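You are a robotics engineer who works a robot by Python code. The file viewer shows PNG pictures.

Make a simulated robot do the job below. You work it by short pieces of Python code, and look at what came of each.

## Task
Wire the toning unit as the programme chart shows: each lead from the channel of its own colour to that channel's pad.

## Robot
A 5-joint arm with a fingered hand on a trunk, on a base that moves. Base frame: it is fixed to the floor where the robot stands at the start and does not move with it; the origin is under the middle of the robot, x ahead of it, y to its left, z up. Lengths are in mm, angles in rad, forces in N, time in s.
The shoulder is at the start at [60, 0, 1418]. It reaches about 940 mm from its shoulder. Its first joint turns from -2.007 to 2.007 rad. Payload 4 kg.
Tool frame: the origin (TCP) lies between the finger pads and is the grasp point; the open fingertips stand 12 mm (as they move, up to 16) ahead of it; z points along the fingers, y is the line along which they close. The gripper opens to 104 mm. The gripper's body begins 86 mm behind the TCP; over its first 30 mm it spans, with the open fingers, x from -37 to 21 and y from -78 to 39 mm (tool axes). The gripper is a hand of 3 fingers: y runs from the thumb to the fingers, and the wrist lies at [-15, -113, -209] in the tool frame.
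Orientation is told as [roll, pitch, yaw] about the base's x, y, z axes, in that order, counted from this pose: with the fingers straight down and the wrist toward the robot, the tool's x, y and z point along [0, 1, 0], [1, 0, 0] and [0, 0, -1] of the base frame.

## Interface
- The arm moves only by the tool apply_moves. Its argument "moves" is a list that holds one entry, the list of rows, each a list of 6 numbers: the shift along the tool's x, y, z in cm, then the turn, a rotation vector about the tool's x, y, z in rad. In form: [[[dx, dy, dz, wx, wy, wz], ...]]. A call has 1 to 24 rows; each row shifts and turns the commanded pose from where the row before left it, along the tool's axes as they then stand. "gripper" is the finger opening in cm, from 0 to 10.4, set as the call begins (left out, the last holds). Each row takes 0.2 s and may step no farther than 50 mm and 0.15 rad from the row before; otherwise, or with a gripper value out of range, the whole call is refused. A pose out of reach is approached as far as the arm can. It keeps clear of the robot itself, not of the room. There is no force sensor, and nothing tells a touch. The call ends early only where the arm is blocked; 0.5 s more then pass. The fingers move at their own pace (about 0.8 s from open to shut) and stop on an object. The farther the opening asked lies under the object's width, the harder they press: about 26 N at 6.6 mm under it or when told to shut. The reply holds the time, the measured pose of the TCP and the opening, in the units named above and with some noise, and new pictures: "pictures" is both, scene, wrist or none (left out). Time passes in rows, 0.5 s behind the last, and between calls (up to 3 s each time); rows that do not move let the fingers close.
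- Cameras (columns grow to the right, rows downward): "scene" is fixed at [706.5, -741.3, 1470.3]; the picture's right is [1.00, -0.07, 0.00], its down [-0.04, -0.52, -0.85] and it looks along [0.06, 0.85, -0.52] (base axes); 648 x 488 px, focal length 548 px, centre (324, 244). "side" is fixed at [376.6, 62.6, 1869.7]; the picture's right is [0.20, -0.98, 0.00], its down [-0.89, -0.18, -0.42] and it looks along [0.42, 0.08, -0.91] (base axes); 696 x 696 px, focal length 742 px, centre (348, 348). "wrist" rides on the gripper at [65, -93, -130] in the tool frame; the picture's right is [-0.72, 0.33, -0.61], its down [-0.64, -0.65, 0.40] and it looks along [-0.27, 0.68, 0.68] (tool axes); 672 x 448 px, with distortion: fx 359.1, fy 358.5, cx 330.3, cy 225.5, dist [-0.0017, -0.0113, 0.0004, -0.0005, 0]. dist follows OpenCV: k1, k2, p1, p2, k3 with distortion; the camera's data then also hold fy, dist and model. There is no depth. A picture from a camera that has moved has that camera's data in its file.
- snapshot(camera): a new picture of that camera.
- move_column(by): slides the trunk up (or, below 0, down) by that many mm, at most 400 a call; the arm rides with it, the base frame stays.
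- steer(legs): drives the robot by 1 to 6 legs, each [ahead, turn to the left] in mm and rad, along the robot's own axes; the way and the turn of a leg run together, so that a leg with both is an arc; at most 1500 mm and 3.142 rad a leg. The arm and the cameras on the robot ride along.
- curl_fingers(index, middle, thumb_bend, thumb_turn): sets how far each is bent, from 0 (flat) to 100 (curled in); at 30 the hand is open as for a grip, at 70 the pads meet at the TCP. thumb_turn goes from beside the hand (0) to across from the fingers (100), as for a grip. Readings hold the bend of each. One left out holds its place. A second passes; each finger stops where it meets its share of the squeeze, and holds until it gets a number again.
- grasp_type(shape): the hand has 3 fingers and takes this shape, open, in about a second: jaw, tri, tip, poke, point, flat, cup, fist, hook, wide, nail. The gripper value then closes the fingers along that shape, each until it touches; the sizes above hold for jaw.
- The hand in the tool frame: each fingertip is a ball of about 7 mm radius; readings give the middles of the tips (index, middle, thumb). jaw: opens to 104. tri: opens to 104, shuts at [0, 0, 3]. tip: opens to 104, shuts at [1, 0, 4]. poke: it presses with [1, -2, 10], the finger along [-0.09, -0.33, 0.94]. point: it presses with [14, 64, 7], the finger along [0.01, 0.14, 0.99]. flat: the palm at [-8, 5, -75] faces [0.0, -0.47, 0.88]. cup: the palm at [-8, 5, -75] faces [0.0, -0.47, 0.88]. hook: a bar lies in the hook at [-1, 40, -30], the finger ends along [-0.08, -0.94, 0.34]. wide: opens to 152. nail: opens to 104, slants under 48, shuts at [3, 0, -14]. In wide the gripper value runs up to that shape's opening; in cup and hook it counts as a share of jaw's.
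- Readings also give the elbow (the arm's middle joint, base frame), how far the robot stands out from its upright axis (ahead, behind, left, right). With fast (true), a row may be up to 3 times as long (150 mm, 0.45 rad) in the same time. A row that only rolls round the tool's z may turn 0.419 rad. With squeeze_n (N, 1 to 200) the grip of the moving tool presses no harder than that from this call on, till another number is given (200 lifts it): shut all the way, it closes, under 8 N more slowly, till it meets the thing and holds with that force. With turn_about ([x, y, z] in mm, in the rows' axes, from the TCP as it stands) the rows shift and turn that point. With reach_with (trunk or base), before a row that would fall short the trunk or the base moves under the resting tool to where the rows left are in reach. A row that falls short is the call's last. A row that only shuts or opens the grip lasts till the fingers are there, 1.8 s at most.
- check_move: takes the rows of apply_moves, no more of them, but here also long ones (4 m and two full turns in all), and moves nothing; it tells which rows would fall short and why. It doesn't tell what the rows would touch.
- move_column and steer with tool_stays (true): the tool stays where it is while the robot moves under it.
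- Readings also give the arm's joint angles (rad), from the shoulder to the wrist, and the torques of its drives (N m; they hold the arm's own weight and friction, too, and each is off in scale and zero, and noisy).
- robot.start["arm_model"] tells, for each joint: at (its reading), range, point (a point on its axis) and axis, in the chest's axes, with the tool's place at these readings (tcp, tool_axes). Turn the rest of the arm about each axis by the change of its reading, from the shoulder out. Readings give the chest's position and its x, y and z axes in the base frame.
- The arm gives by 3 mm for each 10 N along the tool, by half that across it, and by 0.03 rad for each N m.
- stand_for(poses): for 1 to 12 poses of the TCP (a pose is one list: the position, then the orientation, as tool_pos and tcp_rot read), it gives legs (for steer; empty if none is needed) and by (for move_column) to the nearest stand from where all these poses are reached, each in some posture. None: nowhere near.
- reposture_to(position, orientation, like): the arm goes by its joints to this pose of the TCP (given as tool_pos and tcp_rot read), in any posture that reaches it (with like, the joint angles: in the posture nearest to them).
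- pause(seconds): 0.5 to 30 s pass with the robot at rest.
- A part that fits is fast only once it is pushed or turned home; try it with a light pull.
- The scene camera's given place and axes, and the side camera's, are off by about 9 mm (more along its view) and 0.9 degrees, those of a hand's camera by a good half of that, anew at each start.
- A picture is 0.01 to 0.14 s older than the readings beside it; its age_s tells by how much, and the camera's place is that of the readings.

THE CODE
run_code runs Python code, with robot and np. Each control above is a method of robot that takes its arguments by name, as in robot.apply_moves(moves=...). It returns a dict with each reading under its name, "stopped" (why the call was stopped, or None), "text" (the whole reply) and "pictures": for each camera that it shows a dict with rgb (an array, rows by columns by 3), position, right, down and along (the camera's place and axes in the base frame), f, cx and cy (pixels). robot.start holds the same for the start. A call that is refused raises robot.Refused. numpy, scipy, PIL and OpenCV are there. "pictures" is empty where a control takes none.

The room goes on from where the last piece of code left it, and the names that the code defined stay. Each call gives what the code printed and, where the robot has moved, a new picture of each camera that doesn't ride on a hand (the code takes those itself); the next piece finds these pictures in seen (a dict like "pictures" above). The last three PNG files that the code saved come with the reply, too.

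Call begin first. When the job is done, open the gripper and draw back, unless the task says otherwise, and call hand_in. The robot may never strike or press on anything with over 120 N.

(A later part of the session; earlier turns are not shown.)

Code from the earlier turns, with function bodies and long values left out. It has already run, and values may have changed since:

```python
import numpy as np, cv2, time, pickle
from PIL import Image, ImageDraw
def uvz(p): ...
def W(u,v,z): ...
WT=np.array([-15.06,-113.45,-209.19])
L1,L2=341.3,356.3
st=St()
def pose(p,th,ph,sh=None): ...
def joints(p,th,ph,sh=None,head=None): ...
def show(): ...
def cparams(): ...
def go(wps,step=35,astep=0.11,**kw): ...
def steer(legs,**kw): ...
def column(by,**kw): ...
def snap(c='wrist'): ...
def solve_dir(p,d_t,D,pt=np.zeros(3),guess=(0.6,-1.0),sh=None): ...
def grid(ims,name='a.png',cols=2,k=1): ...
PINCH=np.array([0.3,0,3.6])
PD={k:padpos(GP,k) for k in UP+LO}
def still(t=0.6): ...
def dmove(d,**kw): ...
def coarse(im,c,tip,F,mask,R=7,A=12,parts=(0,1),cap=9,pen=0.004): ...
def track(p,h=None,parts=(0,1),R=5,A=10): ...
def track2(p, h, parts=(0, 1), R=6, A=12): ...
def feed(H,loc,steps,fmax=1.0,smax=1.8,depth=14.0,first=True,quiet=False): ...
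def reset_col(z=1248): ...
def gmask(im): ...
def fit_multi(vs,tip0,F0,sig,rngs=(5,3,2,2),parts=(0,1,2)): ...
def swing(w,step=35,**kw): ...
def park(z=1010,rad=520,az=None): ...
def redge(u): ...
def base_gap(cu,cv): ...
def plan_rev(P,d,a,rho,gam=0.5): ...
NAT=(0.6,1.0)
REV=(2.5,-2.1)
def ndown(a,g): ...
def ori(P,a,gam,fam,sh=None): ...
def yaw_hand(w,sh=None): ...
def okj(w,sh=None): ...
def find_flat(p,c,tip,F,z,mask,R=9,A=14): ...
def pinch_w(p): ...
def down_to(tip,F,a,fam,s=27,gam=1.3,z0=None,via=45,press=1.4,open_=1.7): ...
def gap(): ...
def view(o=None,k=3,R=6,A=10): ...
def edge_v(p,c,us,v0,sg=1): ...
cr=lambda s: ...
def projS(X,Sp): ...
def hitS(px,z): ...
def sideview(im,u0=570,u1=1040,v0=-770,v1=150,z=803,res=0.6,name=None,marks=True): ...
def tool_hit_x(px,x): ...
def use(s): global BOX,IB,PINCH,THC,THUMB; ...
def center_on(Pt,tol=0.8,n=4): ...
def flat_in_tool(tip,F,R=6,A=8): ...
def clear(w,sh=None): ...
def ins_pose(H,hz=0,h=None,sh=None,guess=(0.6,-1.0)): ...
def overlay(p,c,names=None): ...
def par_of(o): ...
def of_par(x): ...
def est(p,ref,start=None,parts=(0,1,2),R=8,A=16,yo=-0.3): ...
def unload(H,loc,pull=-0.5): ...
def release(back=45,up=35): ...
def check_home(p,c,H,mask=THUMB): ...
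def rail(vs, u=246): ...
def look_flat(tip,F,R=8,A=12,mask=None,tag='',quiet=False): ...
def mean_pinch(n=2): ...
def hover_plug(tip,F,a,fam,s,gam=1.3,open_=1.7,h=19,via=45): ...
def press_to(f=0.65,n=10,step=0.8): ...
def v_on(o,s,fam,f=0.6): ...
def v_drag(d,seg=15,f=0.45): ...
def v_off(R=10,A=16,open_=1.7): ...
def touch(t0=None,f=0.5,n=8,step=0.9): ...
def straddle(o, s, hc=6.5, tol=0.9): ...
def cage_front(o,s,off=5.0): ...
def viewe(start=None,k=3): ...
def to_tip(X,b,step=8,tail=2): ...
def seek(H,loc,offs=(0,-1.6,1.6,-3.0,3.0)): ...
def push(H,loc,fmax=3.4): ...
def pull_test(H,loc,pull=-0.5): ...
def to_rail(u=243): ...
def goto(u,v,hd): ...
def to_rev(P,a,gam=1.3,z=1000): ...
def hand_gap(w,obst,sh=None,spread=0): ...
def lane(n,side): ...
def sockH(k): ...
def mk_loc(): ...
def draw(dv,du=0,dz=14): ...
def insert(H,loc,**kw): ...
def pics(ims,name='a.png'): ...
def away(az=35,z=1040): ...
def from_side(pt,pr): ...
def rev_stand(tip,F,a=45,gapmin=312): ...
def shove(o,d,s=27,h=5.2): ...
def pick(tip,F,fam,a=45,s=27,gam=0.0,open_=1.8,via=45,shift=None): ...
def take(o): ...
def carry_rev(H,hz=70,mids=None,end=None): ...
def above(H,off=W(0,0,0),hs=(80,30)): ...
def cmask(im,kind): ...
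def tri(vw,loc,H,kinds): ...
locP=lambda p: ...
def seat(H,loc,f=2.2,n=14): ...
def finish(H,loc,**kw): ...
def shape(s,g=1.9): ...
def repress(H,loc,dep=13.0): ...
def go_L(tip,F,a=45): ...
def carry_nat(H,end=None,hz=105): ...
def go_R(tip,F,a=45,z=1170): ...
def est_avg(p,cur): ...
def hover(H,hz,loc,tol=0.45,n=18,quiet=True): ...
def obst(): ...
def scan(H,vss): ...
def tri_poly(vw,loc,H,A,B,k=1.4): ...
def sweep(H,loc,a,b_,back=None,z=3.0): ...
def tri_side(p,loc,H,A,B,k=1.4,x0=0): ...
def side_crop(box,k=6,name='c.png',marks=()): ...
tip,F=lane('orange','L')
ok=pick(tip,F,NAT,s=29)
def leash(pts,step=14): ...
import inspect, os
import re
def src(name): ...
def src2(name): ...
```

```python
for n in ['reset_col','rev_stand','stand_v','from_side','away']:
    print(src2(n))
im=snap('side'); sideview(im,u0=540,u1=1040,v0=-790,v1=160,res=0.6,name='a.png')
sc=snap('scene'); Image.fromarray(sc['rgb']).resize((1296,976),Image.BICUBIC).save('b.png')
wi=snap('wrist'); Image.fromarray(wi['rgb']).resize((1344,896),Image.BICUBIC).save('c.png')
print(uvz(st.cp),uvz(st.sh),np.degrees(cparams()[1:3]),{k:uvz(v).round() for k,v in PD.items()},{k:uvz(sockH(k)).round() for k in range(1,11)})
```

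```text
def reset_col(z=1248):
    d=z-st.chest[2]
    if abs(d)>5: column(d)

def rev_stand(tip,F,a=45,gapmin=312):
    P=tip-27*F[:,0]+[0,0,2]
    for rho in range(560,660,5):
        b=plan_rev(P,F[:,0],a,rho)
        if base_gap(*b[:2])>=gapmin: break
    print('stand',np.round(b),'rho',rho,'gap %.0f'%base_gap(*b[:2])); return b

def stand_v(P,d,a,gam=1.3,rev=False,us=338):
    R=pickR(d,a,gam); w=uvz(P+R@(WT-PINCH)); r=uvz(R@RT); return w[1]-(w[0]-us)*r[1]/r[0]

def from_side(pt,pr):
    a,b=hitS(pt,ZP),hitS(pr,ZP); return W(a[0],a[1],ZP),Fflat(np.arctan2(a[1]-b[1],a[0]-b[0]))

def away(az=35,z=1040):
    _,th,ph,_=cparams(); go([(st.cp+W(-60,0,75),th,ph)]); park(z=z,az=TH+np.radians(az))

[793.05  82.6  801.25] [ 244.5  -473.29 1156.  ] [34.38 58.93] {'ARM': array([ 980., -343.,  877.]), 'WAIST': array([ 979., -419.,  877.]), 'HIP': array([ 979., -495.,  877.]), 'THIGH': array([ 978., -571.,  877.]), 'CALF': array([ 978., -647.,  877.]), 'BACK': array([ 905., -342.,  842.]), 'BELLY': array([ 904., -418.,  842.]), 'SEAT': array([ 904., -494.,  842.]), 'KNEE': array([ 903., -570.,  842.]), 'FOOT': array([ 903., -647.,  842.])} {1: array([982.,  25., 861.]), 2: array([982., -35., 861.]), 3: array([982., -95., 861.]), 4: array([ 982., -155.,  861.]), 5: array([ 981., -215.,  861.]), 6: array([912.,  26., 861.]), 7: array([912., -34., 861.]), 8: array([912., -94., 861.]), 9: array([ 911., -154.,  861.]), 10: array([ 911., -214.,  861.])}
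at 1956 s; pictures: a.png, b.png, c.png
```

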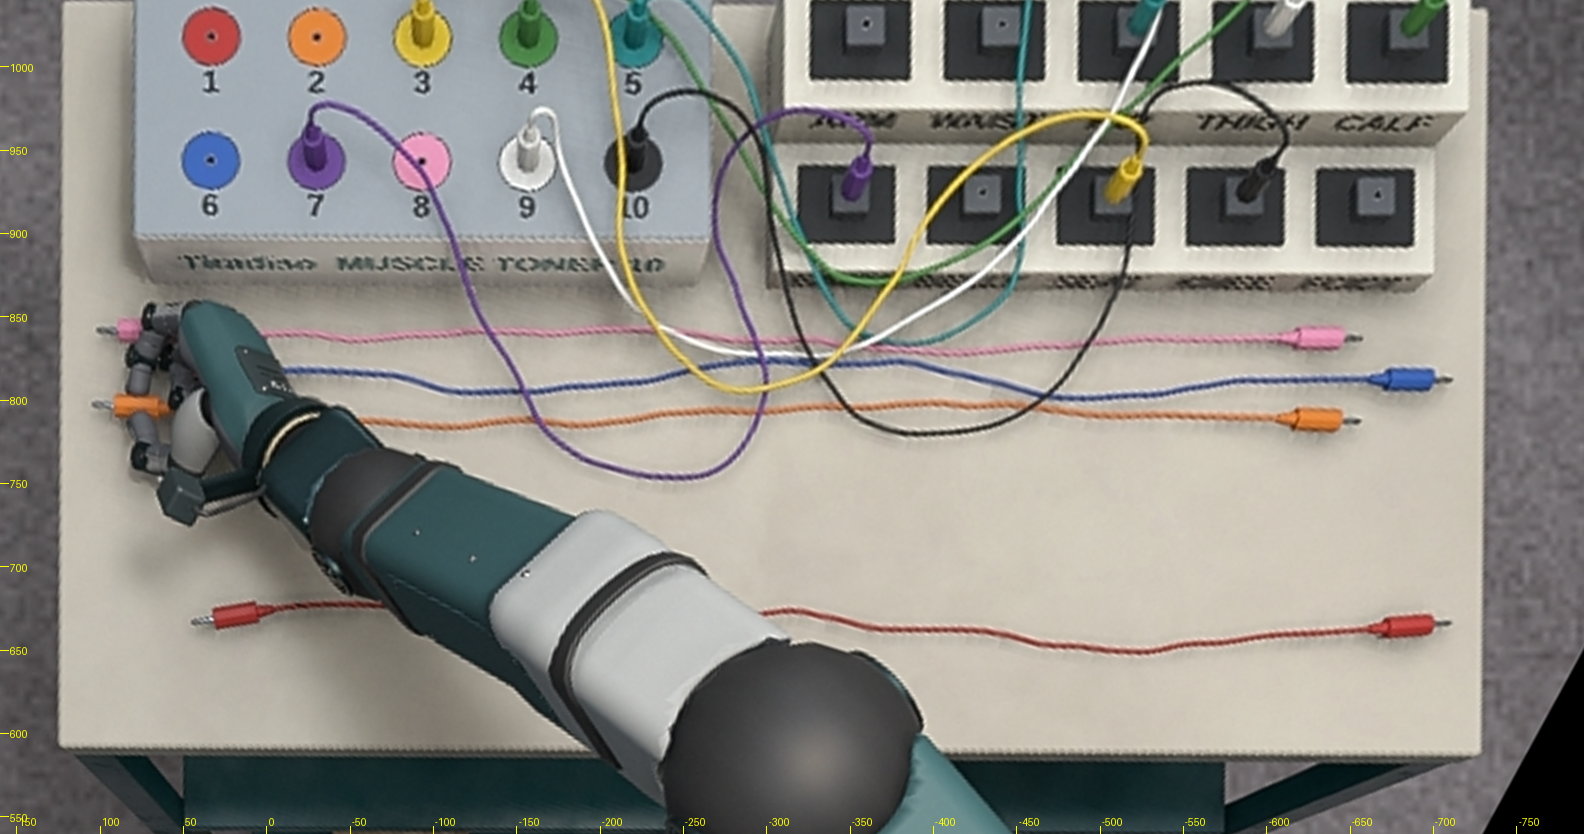

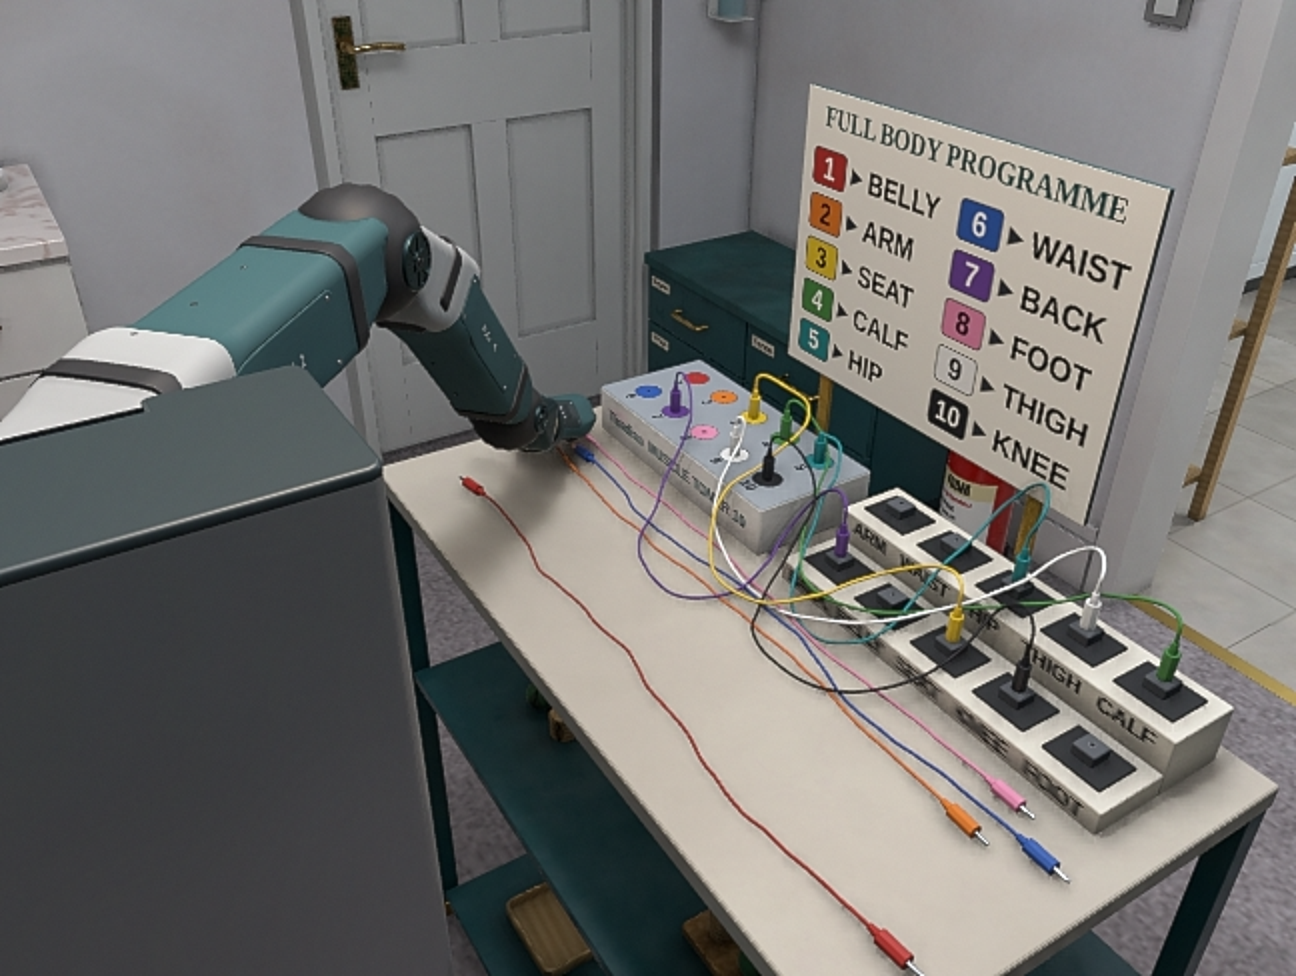

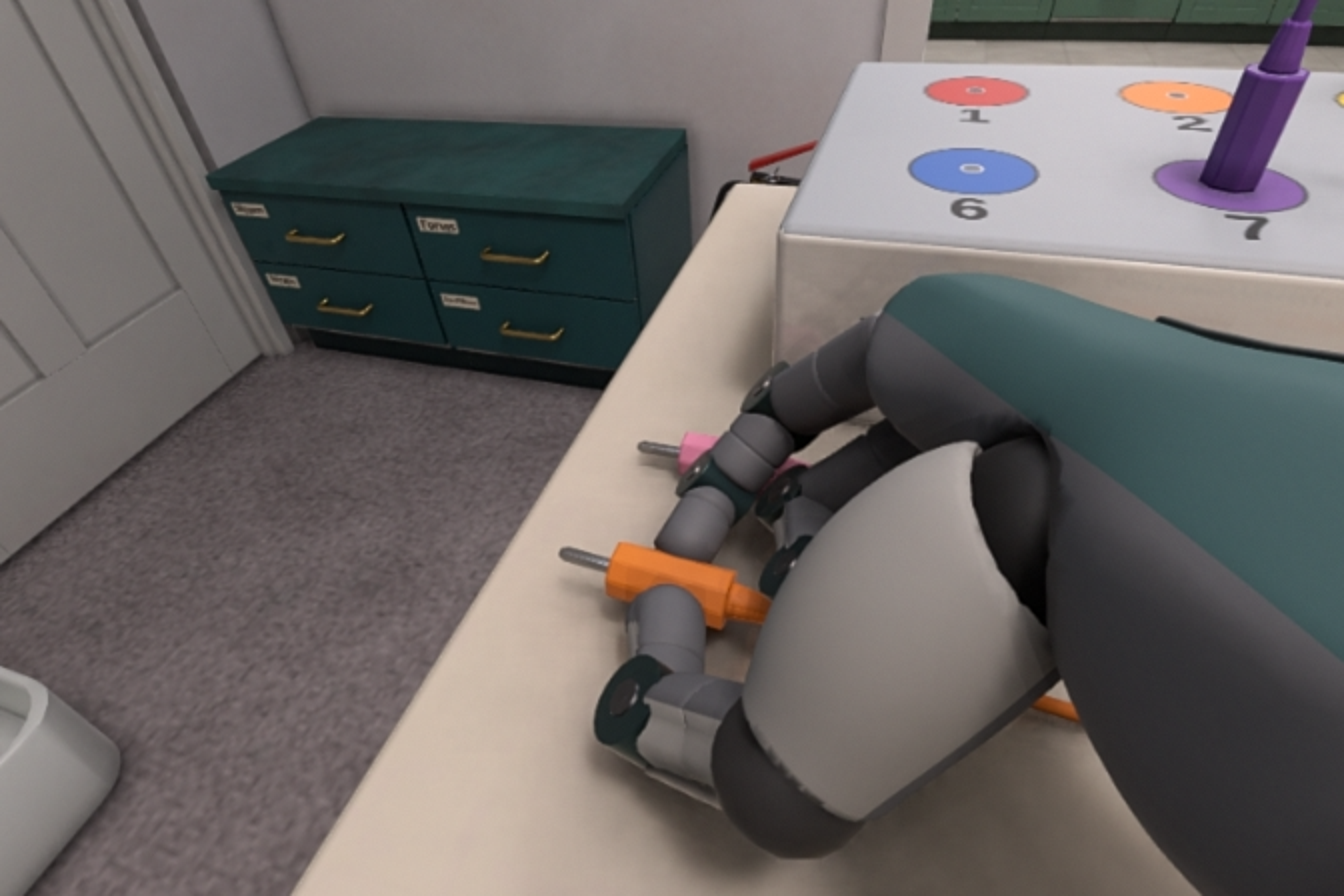

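```python
print([ (j['range']) for j in robot.start['arm_model']['joints']] if 'joints' in robot.start['arm_model'] else robot.start['arm_model'])
def pdir(w):
    return uvz(pose(*w)[1]@st.h['F'][:,0]).round(2)
_,th,ph,_=cparams()
w1=(st.cp+W(-8,12,45),th,ph); w2=(st.cp+W(-55,45,115),th-0.08,ph+0.05)
print(okj(w1),okj(w2),pdir(w2))
go([w1,w2],step=12,tail=1)
st.ims=[]; o=viewe()
steer([[200,0]])
o=viewe()
im=snap('side'); sideview(im,u0=540,u1=1040,v0=-790,v1=160,res=0.6,name='a.png')
pics(st.ims,'b.png')
```

```text
{'at': [-0.04171, 1.68424, 0.0, 2.32914, 0.0, -2.0101, 0.05847], 'range': [[-1.95477, 1.95477], [-0.31416, 2.70526], [0.0, 0.0], [0.03491, 2.56563], [0.0, 0.0], [-2.00713, 2.00713], [-3.00197, 3.00197]], 'point': [[60.0, -0.1, -99.9], [60.0, -0.1, 0.1], [161.0, 4.1, -11.5], [392.6, 13.7, -75.5], [329.9, 11.1, -177.1], [145.5, 3.5, -332.3], [209.0, 6.1, -361.6]], 'axis': [[0.0, 0.0001, -1.0], [-0.0416, 0.9991, 0.0001], [0.0, 0.0, 0.0], [-0.0416, 0.9991, 0.0001], [0.0, 0.0, 0.0], [-0.0416, 0.9991, 0.0001], [0.9072, 0.0378, -0.4191]], 'slides': [False, False, False, False, False, False, False], 'tcp': [343.9, 28.9, -462.1], 'tool_axes': [[-0.0171, 0.9984, 0.0532], [0.8817, -0.0101, 0.4717], [0.4715, 0.055, -0.8802]]}
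True True [-0.04  0.99  0.15]
  gap 21.3 s 29.6 h -0.1 y -2.0 a 39.3 dy 2.8 n 118 med 0.22 sc 0.83 [5.0, 8.3, -13.0] [5.5, -13.0, -15.9]
base [ 244.36 -335.55 1155.3 ] head 90.2 []
  gap 21.3 s 29.6 h -0.3 y -2.1 a 38.0 dy 2.2 n 117 med 0.15 sc 0.84 [5.0, 8.3, -13.0] [5.5, -13.0, -15.9]
at 1961 s; pictures: scene, side, a.png, b.png
```

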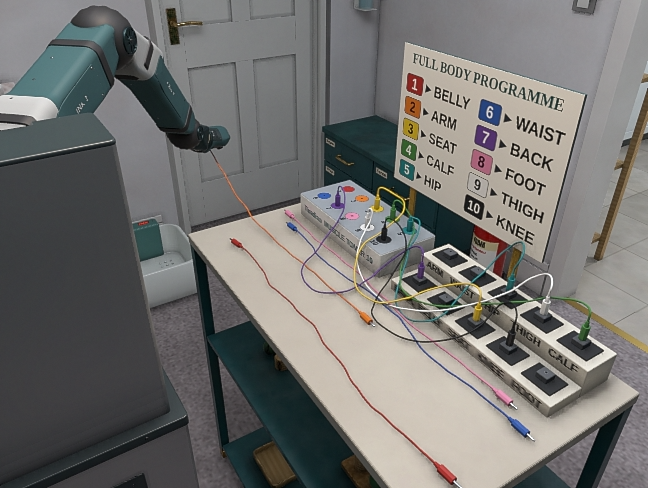

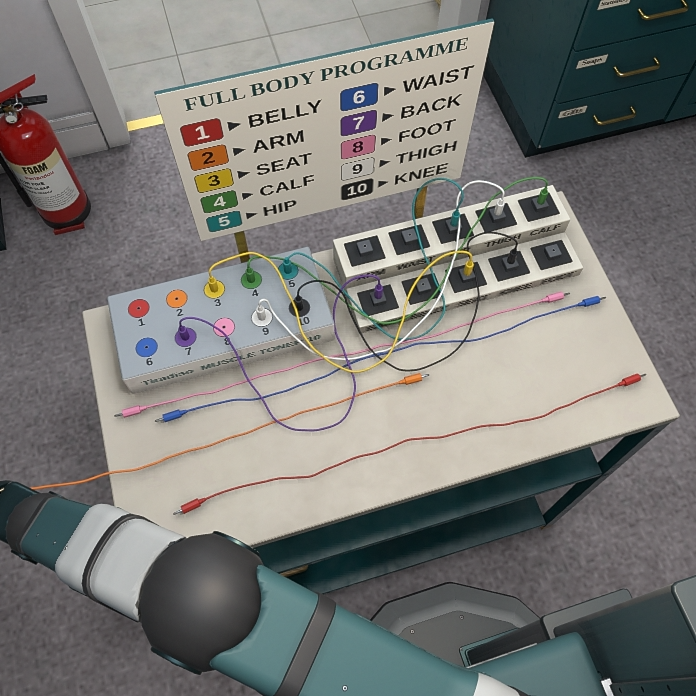

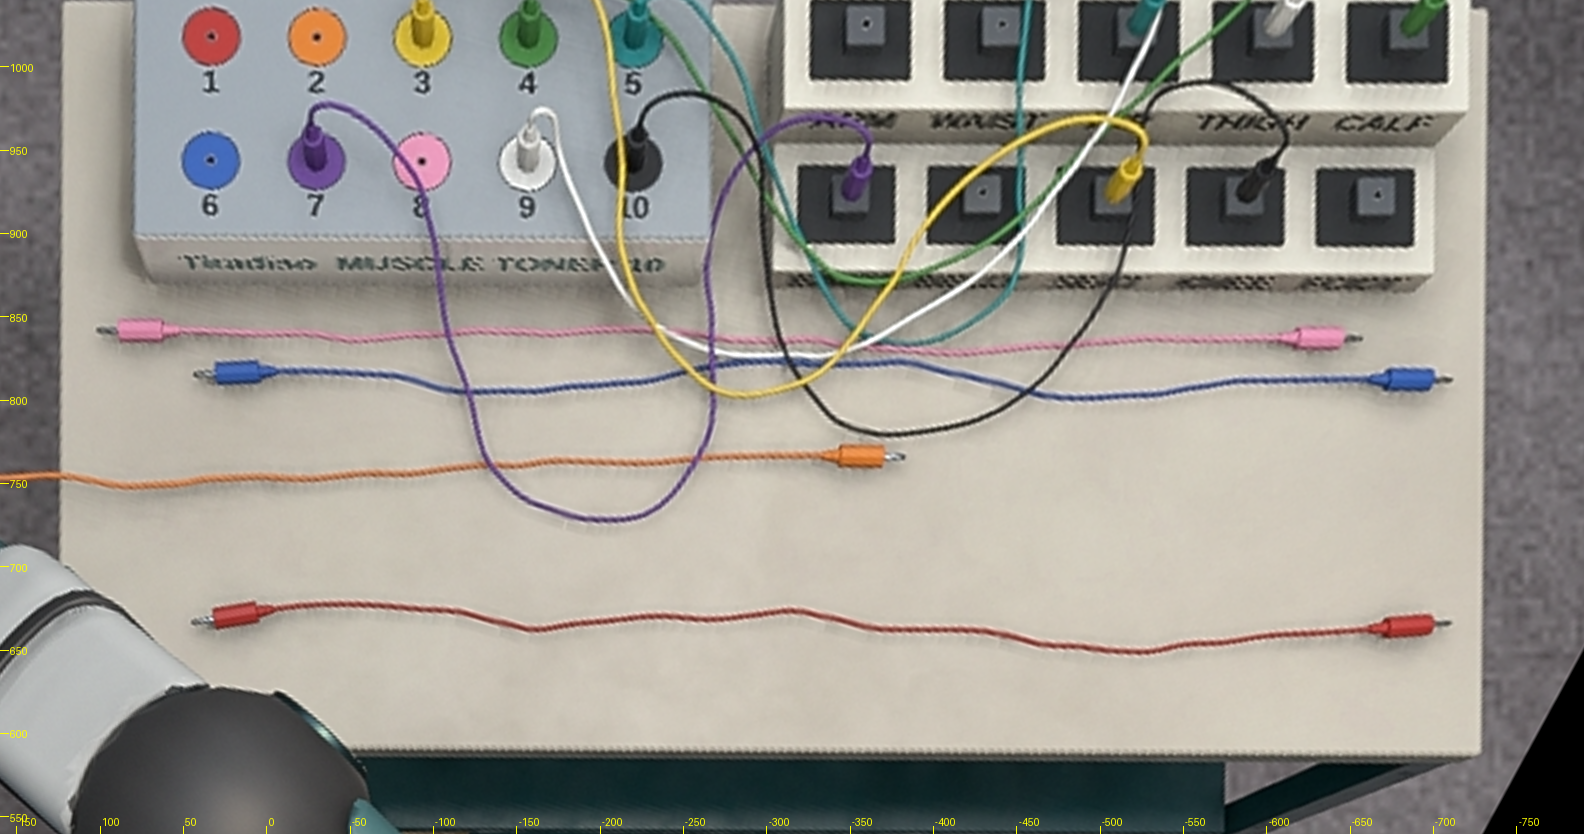

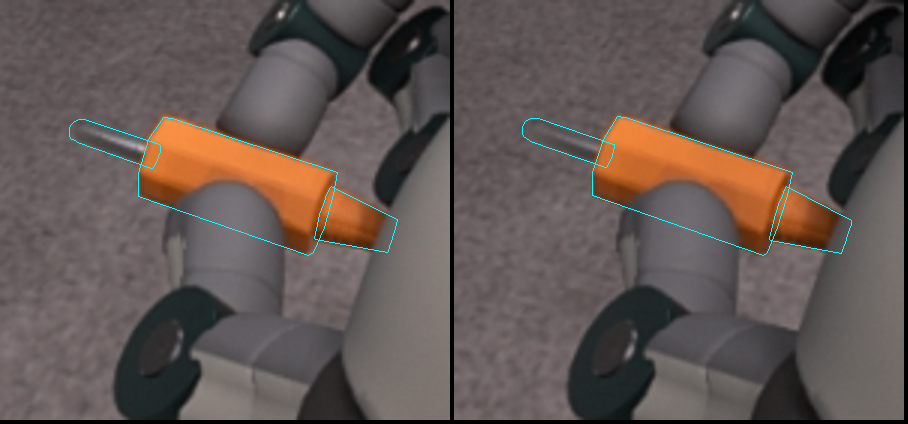

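```python
st.ims=[]
_,th,ph,_=cparams()
go([(st.cp+W(-25,10,30),th-0.1,ph+0.1)],step=10)
steer([[130,0]]); steer([[110,0]])
o=viewe()
im=snap('side'); sideview(im,u0=540,u1=1040,v0=-790,v1=160,res=0.6,name='a.png')
pics(st.ims,'b.png'); print(uvz(st.cp))
```

```text
base [ 244.24 -208.18 1156.2 ] head 90.1 []
base [ 244.87  -96.17 1156.6 ] head 90.3 []
  gap 22.3 s 29.5 h 0.5 y -2.0 a 39.2 dy 5.7 n 111 med 0.32 sc 0.74 [5.1, 9.3, -13.6] [5.5, -13.0, -15.9]
[706.48 577.06 946.9 ]
at 1965 s; pictures: scene, side, a.png, b.png
```

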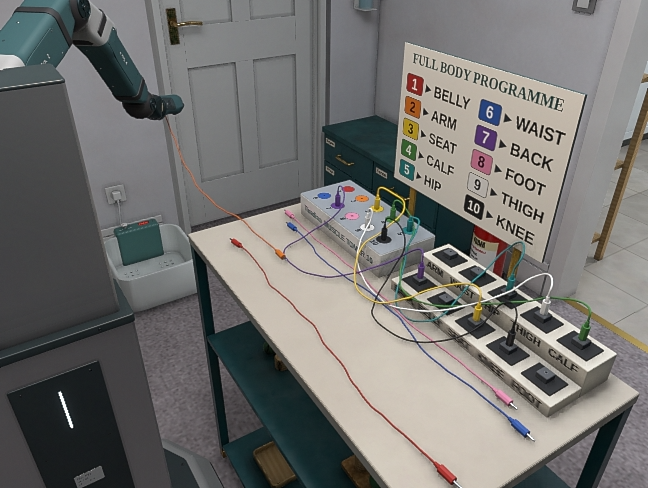

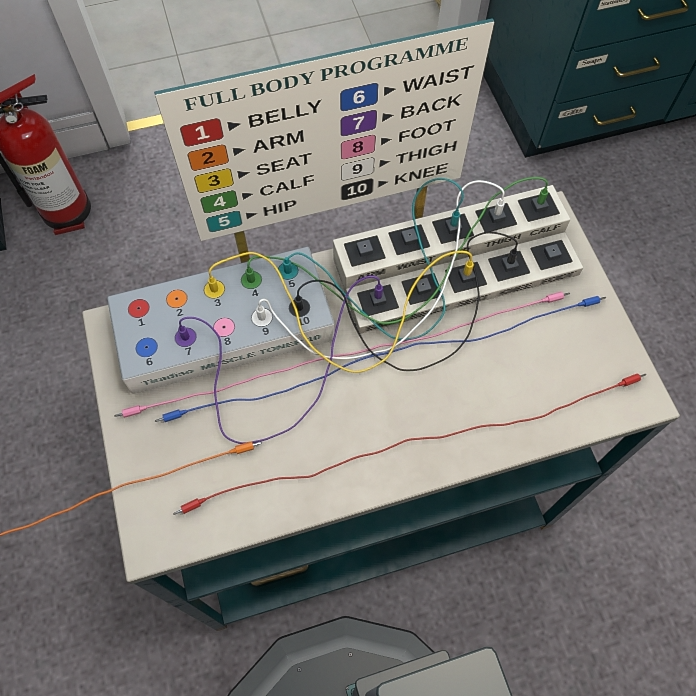

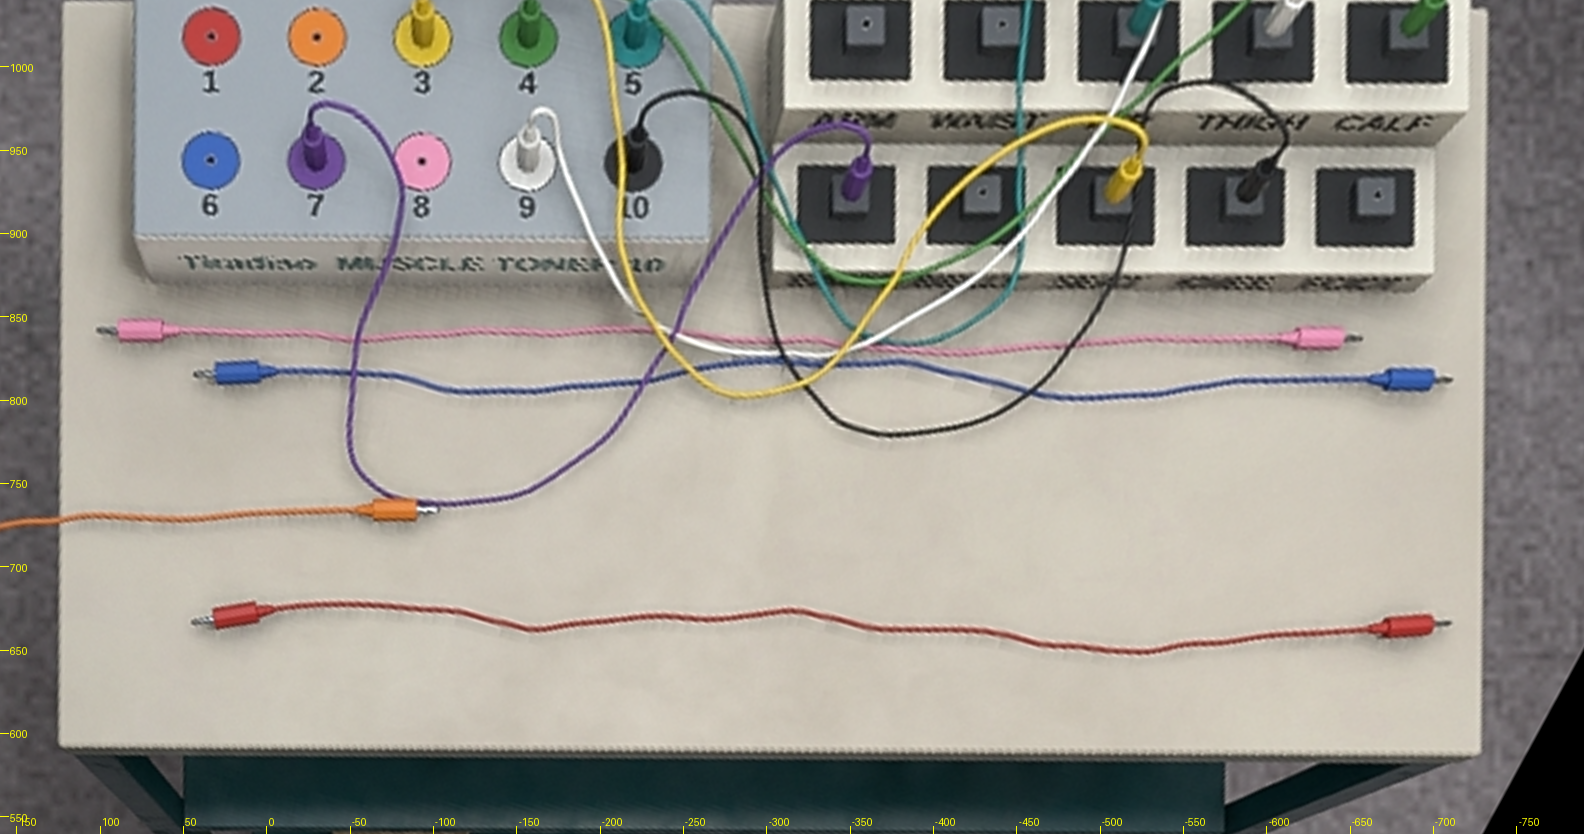

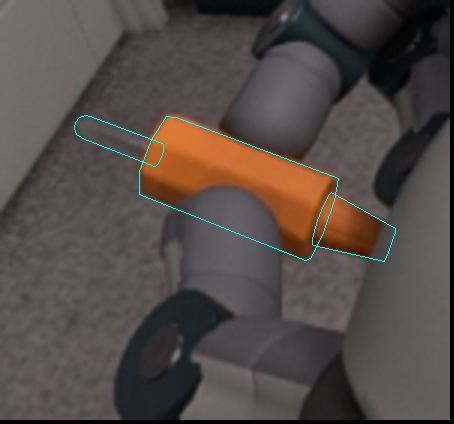

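```python
st.ims=[]
def el_dir(e,yaw=90): e,y=np.radians([e,yaw]); return (np.cos(e)*np.cos(y),np.cos(e)*np.sin(y),np.sin(e))
ok=leash([((706,500,1060),el_dir(35))],step=12)
print(ok,np.degrees(cparams()[1:3]))
if ok:
    steer([[-110,0]]); column(160); o=viewe()
    steer([[-130,0]]); column(158); o=viewe()
    print(uvz(st.cp),uvz(st.sh))
pics(st.ims,'b.png')
```

```text
True [ 3.39 68.47]
base [ 245.3  -211.92 1156.  ] head 90.3 []
  gap 23.1 s 29.0 h 0.1 y -1.8 a 41.4 dy 7.1 n 118 med 0.35 sc 0.89 [4.4, 9.5, -13.8] [4.6, -13.6, -14.8]
base [ 245.84 -348.69 1315.8 ] head 90.4 []
  gap 21.8 s 29.0 h 0.5 y -1.4 a 41.0 dy 5.8 n 120 med 0.31 sc 0.96 [4.4, 9.5, -13.8] [4.3, -12.3, -15.0]
[ 709.    267.14 1370.8 ] [ 244.64 -283.04 1471.79]
at 1976 s; pictures: scene, side, b.png
```

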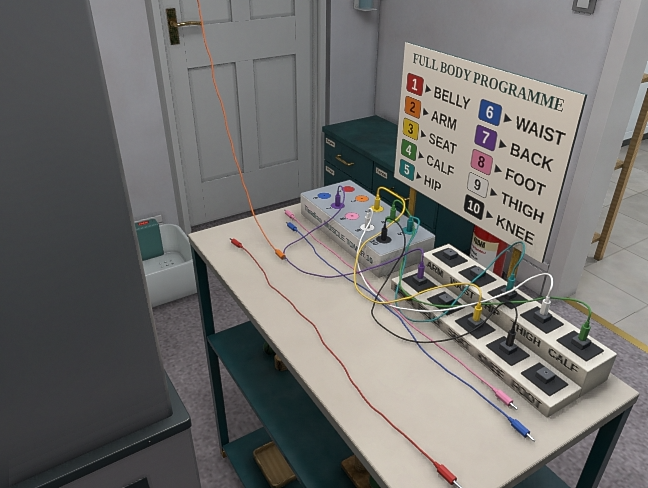

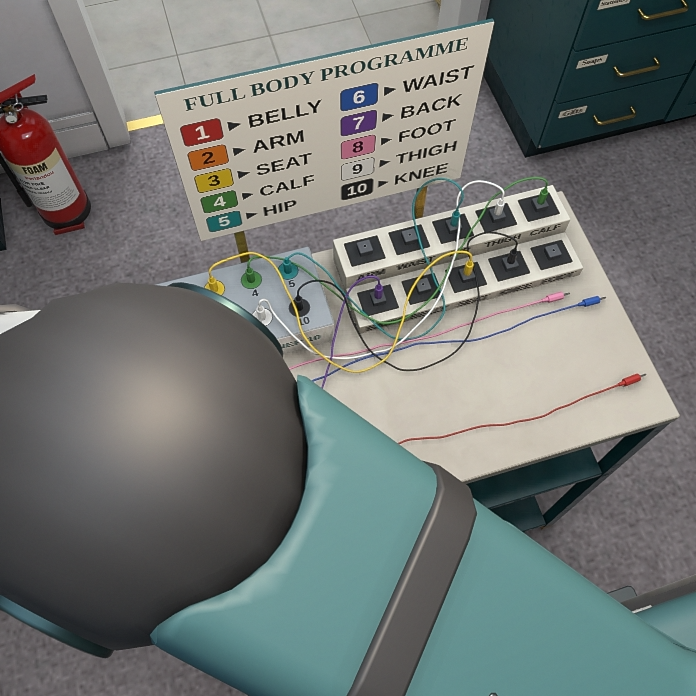

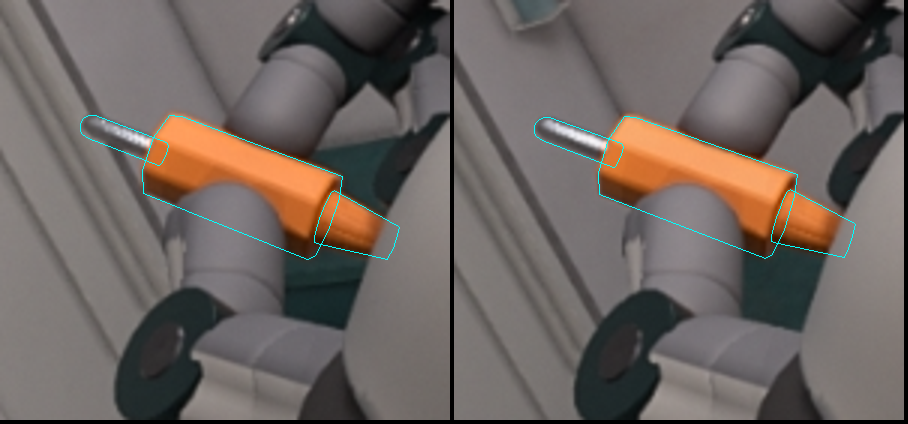

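```python
st.ims=[]
steer([[-70,0]])
ok=leash([((712,100,1460),el_dir(58,80)),((715,-20,1510),el_dir(70,70)),((710,-60,1585),el_dir(72,65))],step=12)
print(ok,np.degrees(cparams()[1:3]),st.r['elbow'] if 'elbow' in st.r else list(st.r.keys()))
still(2.0); o=viewe()
pics(st.ims,'b.png')
```

```text
base [ 245.54 -411.45 1471.4 ] head 90.3 []
True [-21.43  99.89] [463.1, -63.8, 1779.1]
  gap 20.8 s 28.8 h 0.7 y -1.3 a 42.3 dy 2.6 n 121 med 0.28 sc 0.95 [4.4, 9.5, -13.8] [3.0, -11.3, -14.6]
at 1987 s; pictures: scene, side, b.png
```

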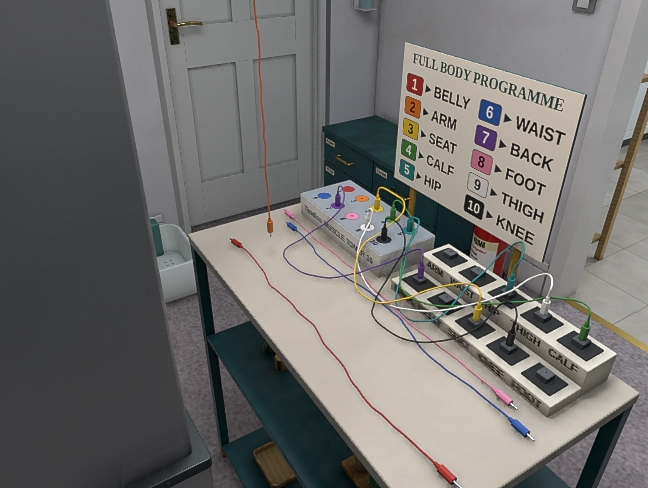

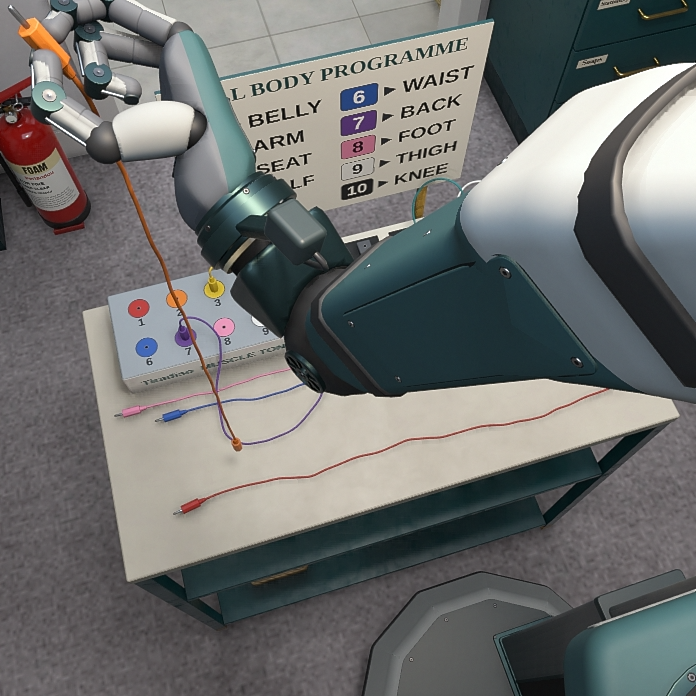

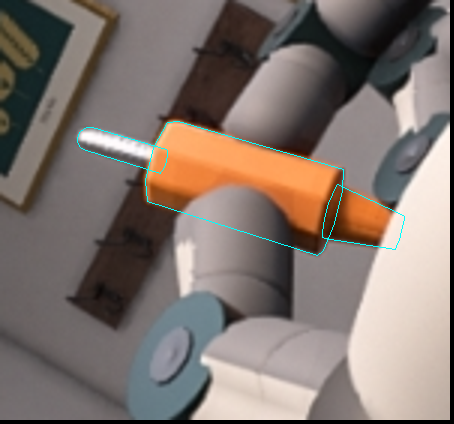

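```python
st.ims=[]
steer([[-215,0]]); steer([[-215,0]])
robot.pause(seconds=4.0)
a=snap('scene'); b=snap('side')
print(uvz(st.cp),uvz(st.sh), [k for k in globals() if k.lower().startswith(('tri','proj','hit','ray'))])
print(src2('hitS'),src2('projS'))
```

```text
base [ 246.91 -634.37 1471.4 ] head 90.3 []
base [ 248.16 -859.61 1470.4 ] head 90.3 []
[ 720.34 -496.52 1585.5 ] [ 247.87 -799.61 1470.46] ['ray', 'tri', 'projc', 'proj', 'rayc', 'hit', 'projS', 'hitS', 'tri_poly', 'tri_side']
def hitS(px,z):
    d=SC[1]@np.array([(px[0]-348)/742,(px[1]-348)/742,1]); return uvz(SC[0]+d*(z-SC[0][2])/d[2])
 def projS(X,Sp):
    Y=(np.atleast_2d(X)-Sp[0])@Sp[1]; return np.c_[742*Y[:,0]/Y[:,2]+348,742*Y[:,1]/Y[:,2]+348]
at 1995 s; pictures: scene, side
```

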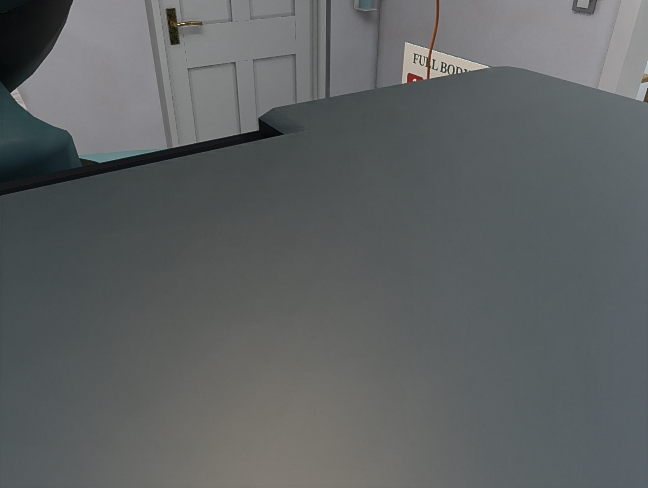

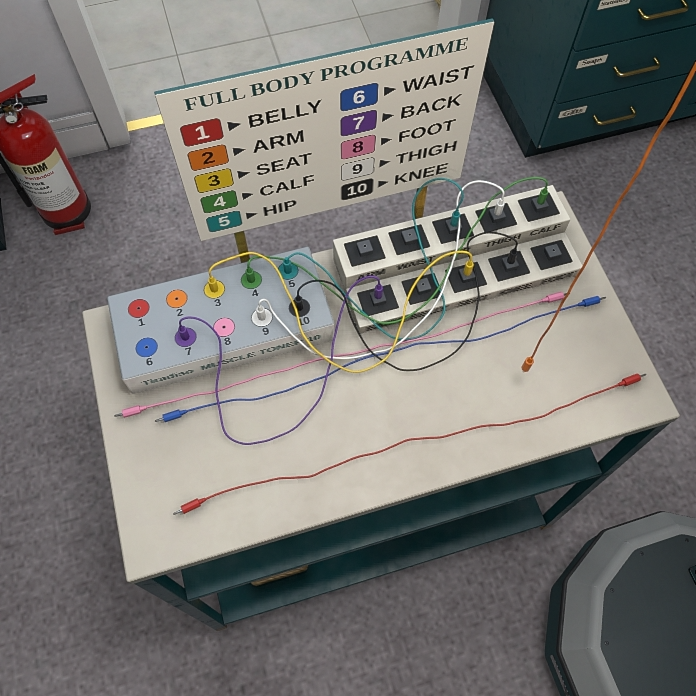

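```python
print(hitS((521,380),800),[hitS((524,371),z) for z in (820,840,860)])
st.ims=[]
dmove(W(-18,10,0),step=5); robot.pause(seconds=1.5)
column(-40)
b=snap('side'); ims=[b['rgb'][250:480,400:680]]
dmove(W(10,25,-25),step=6,tail=2); ims.append(snap('side')['rgb'][250:480,400:680])
dmove(W(15,35,-25),step=6,tail=2); ims.append(snap('side')['rgb'][250:480,400:680])
grid(ims,'a.png',k=2.2); print(uvz(st.cp))
```

```text
[ 715.19 -519.45  800.  ] [array([ 721.14, -522.42,  820.  ]), array([ 714.1 , -514.76,  840.  ]), array([ 707.05, -507.11,  860.  ])]
[ 727.  -423.1 1497.6]
at 2004 s; pictures: scene, side, a.png
```

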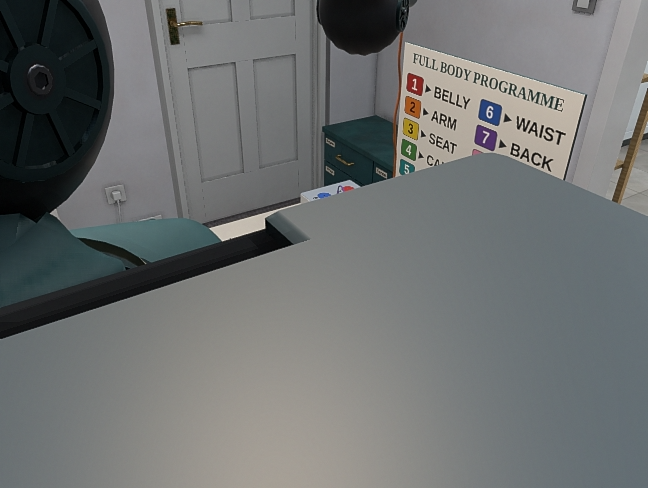

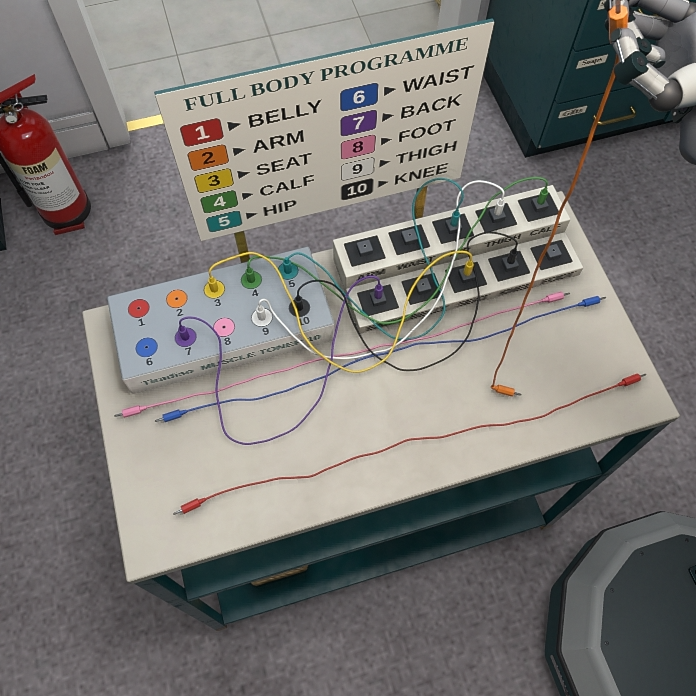

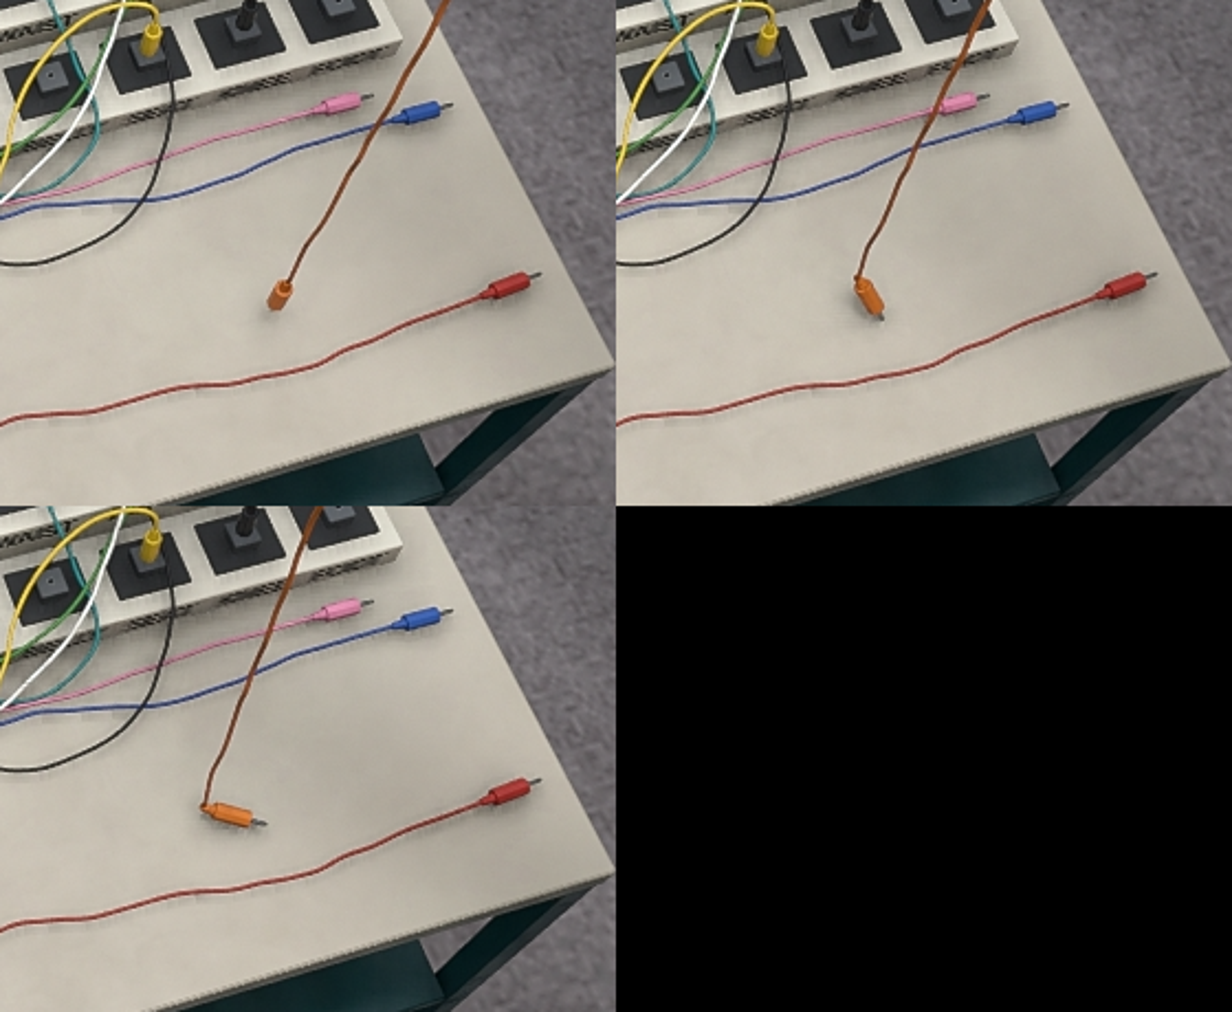

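```python
st.ims=[]
H=sockH(2); locU=mk_loc(); 
for i in range(3):
    column(-60); steer([[85,0]])
print(uvz(st.cp),uvz(st.sh))
ok=leash([((790,-200,1230),el_dir(55,62))],step=10)
column(-90); steer([[60,0]])
o=viewe(); print(uvz(st.cp),uvz(st.sh))
scan(H,(-420,-390,-360,-330,-300,-270))
im=snap('side'); sideview(im,u0=540,u1=1040,v0=-790,v1=160,res=0.6,name='a.png')
```

```text
base [ 248.36 -773.68 1372.2 ] head 90.2 []
base [ 247.55 -683.69 1312.7 ] head 90.2 []
base [ 247.71 -601.24 1253.4 ] head 90.4 []
[ 723.14 -168.58 1316.5 ] [ 247.28 -541.24 1253.42]
base [ 247.48 -539.45 1163.3 ] head 90.4 []
  gap 20.8 s 29.0 h 1.0 y -1.1 a 42.4 dy 2.5 n 120 med 0.25 sc 0.96 [4.4, 9.5, -13.8] [3.0, -11.3, -14.6]
[ 795.4  -124.75 1137.7 ] [ 247.09 -479.46 1163.25]
-420 psi 29 675 (13.7, 'yellowL', 1)
-390 psi 27 662 (15.0, 'yellowL', 1)
-360 psi 25 649 (16.3, 'yellowL', 1)
-330 psi 23 638 (17.1, 'purpleL', 8)
-300 psi 21 627 (17.1, 'purpleL', 8)
-270 psi 19 618 (15.8, 'purpleL', 3)
at 2020 s; pictures: scene, side, a.png
```

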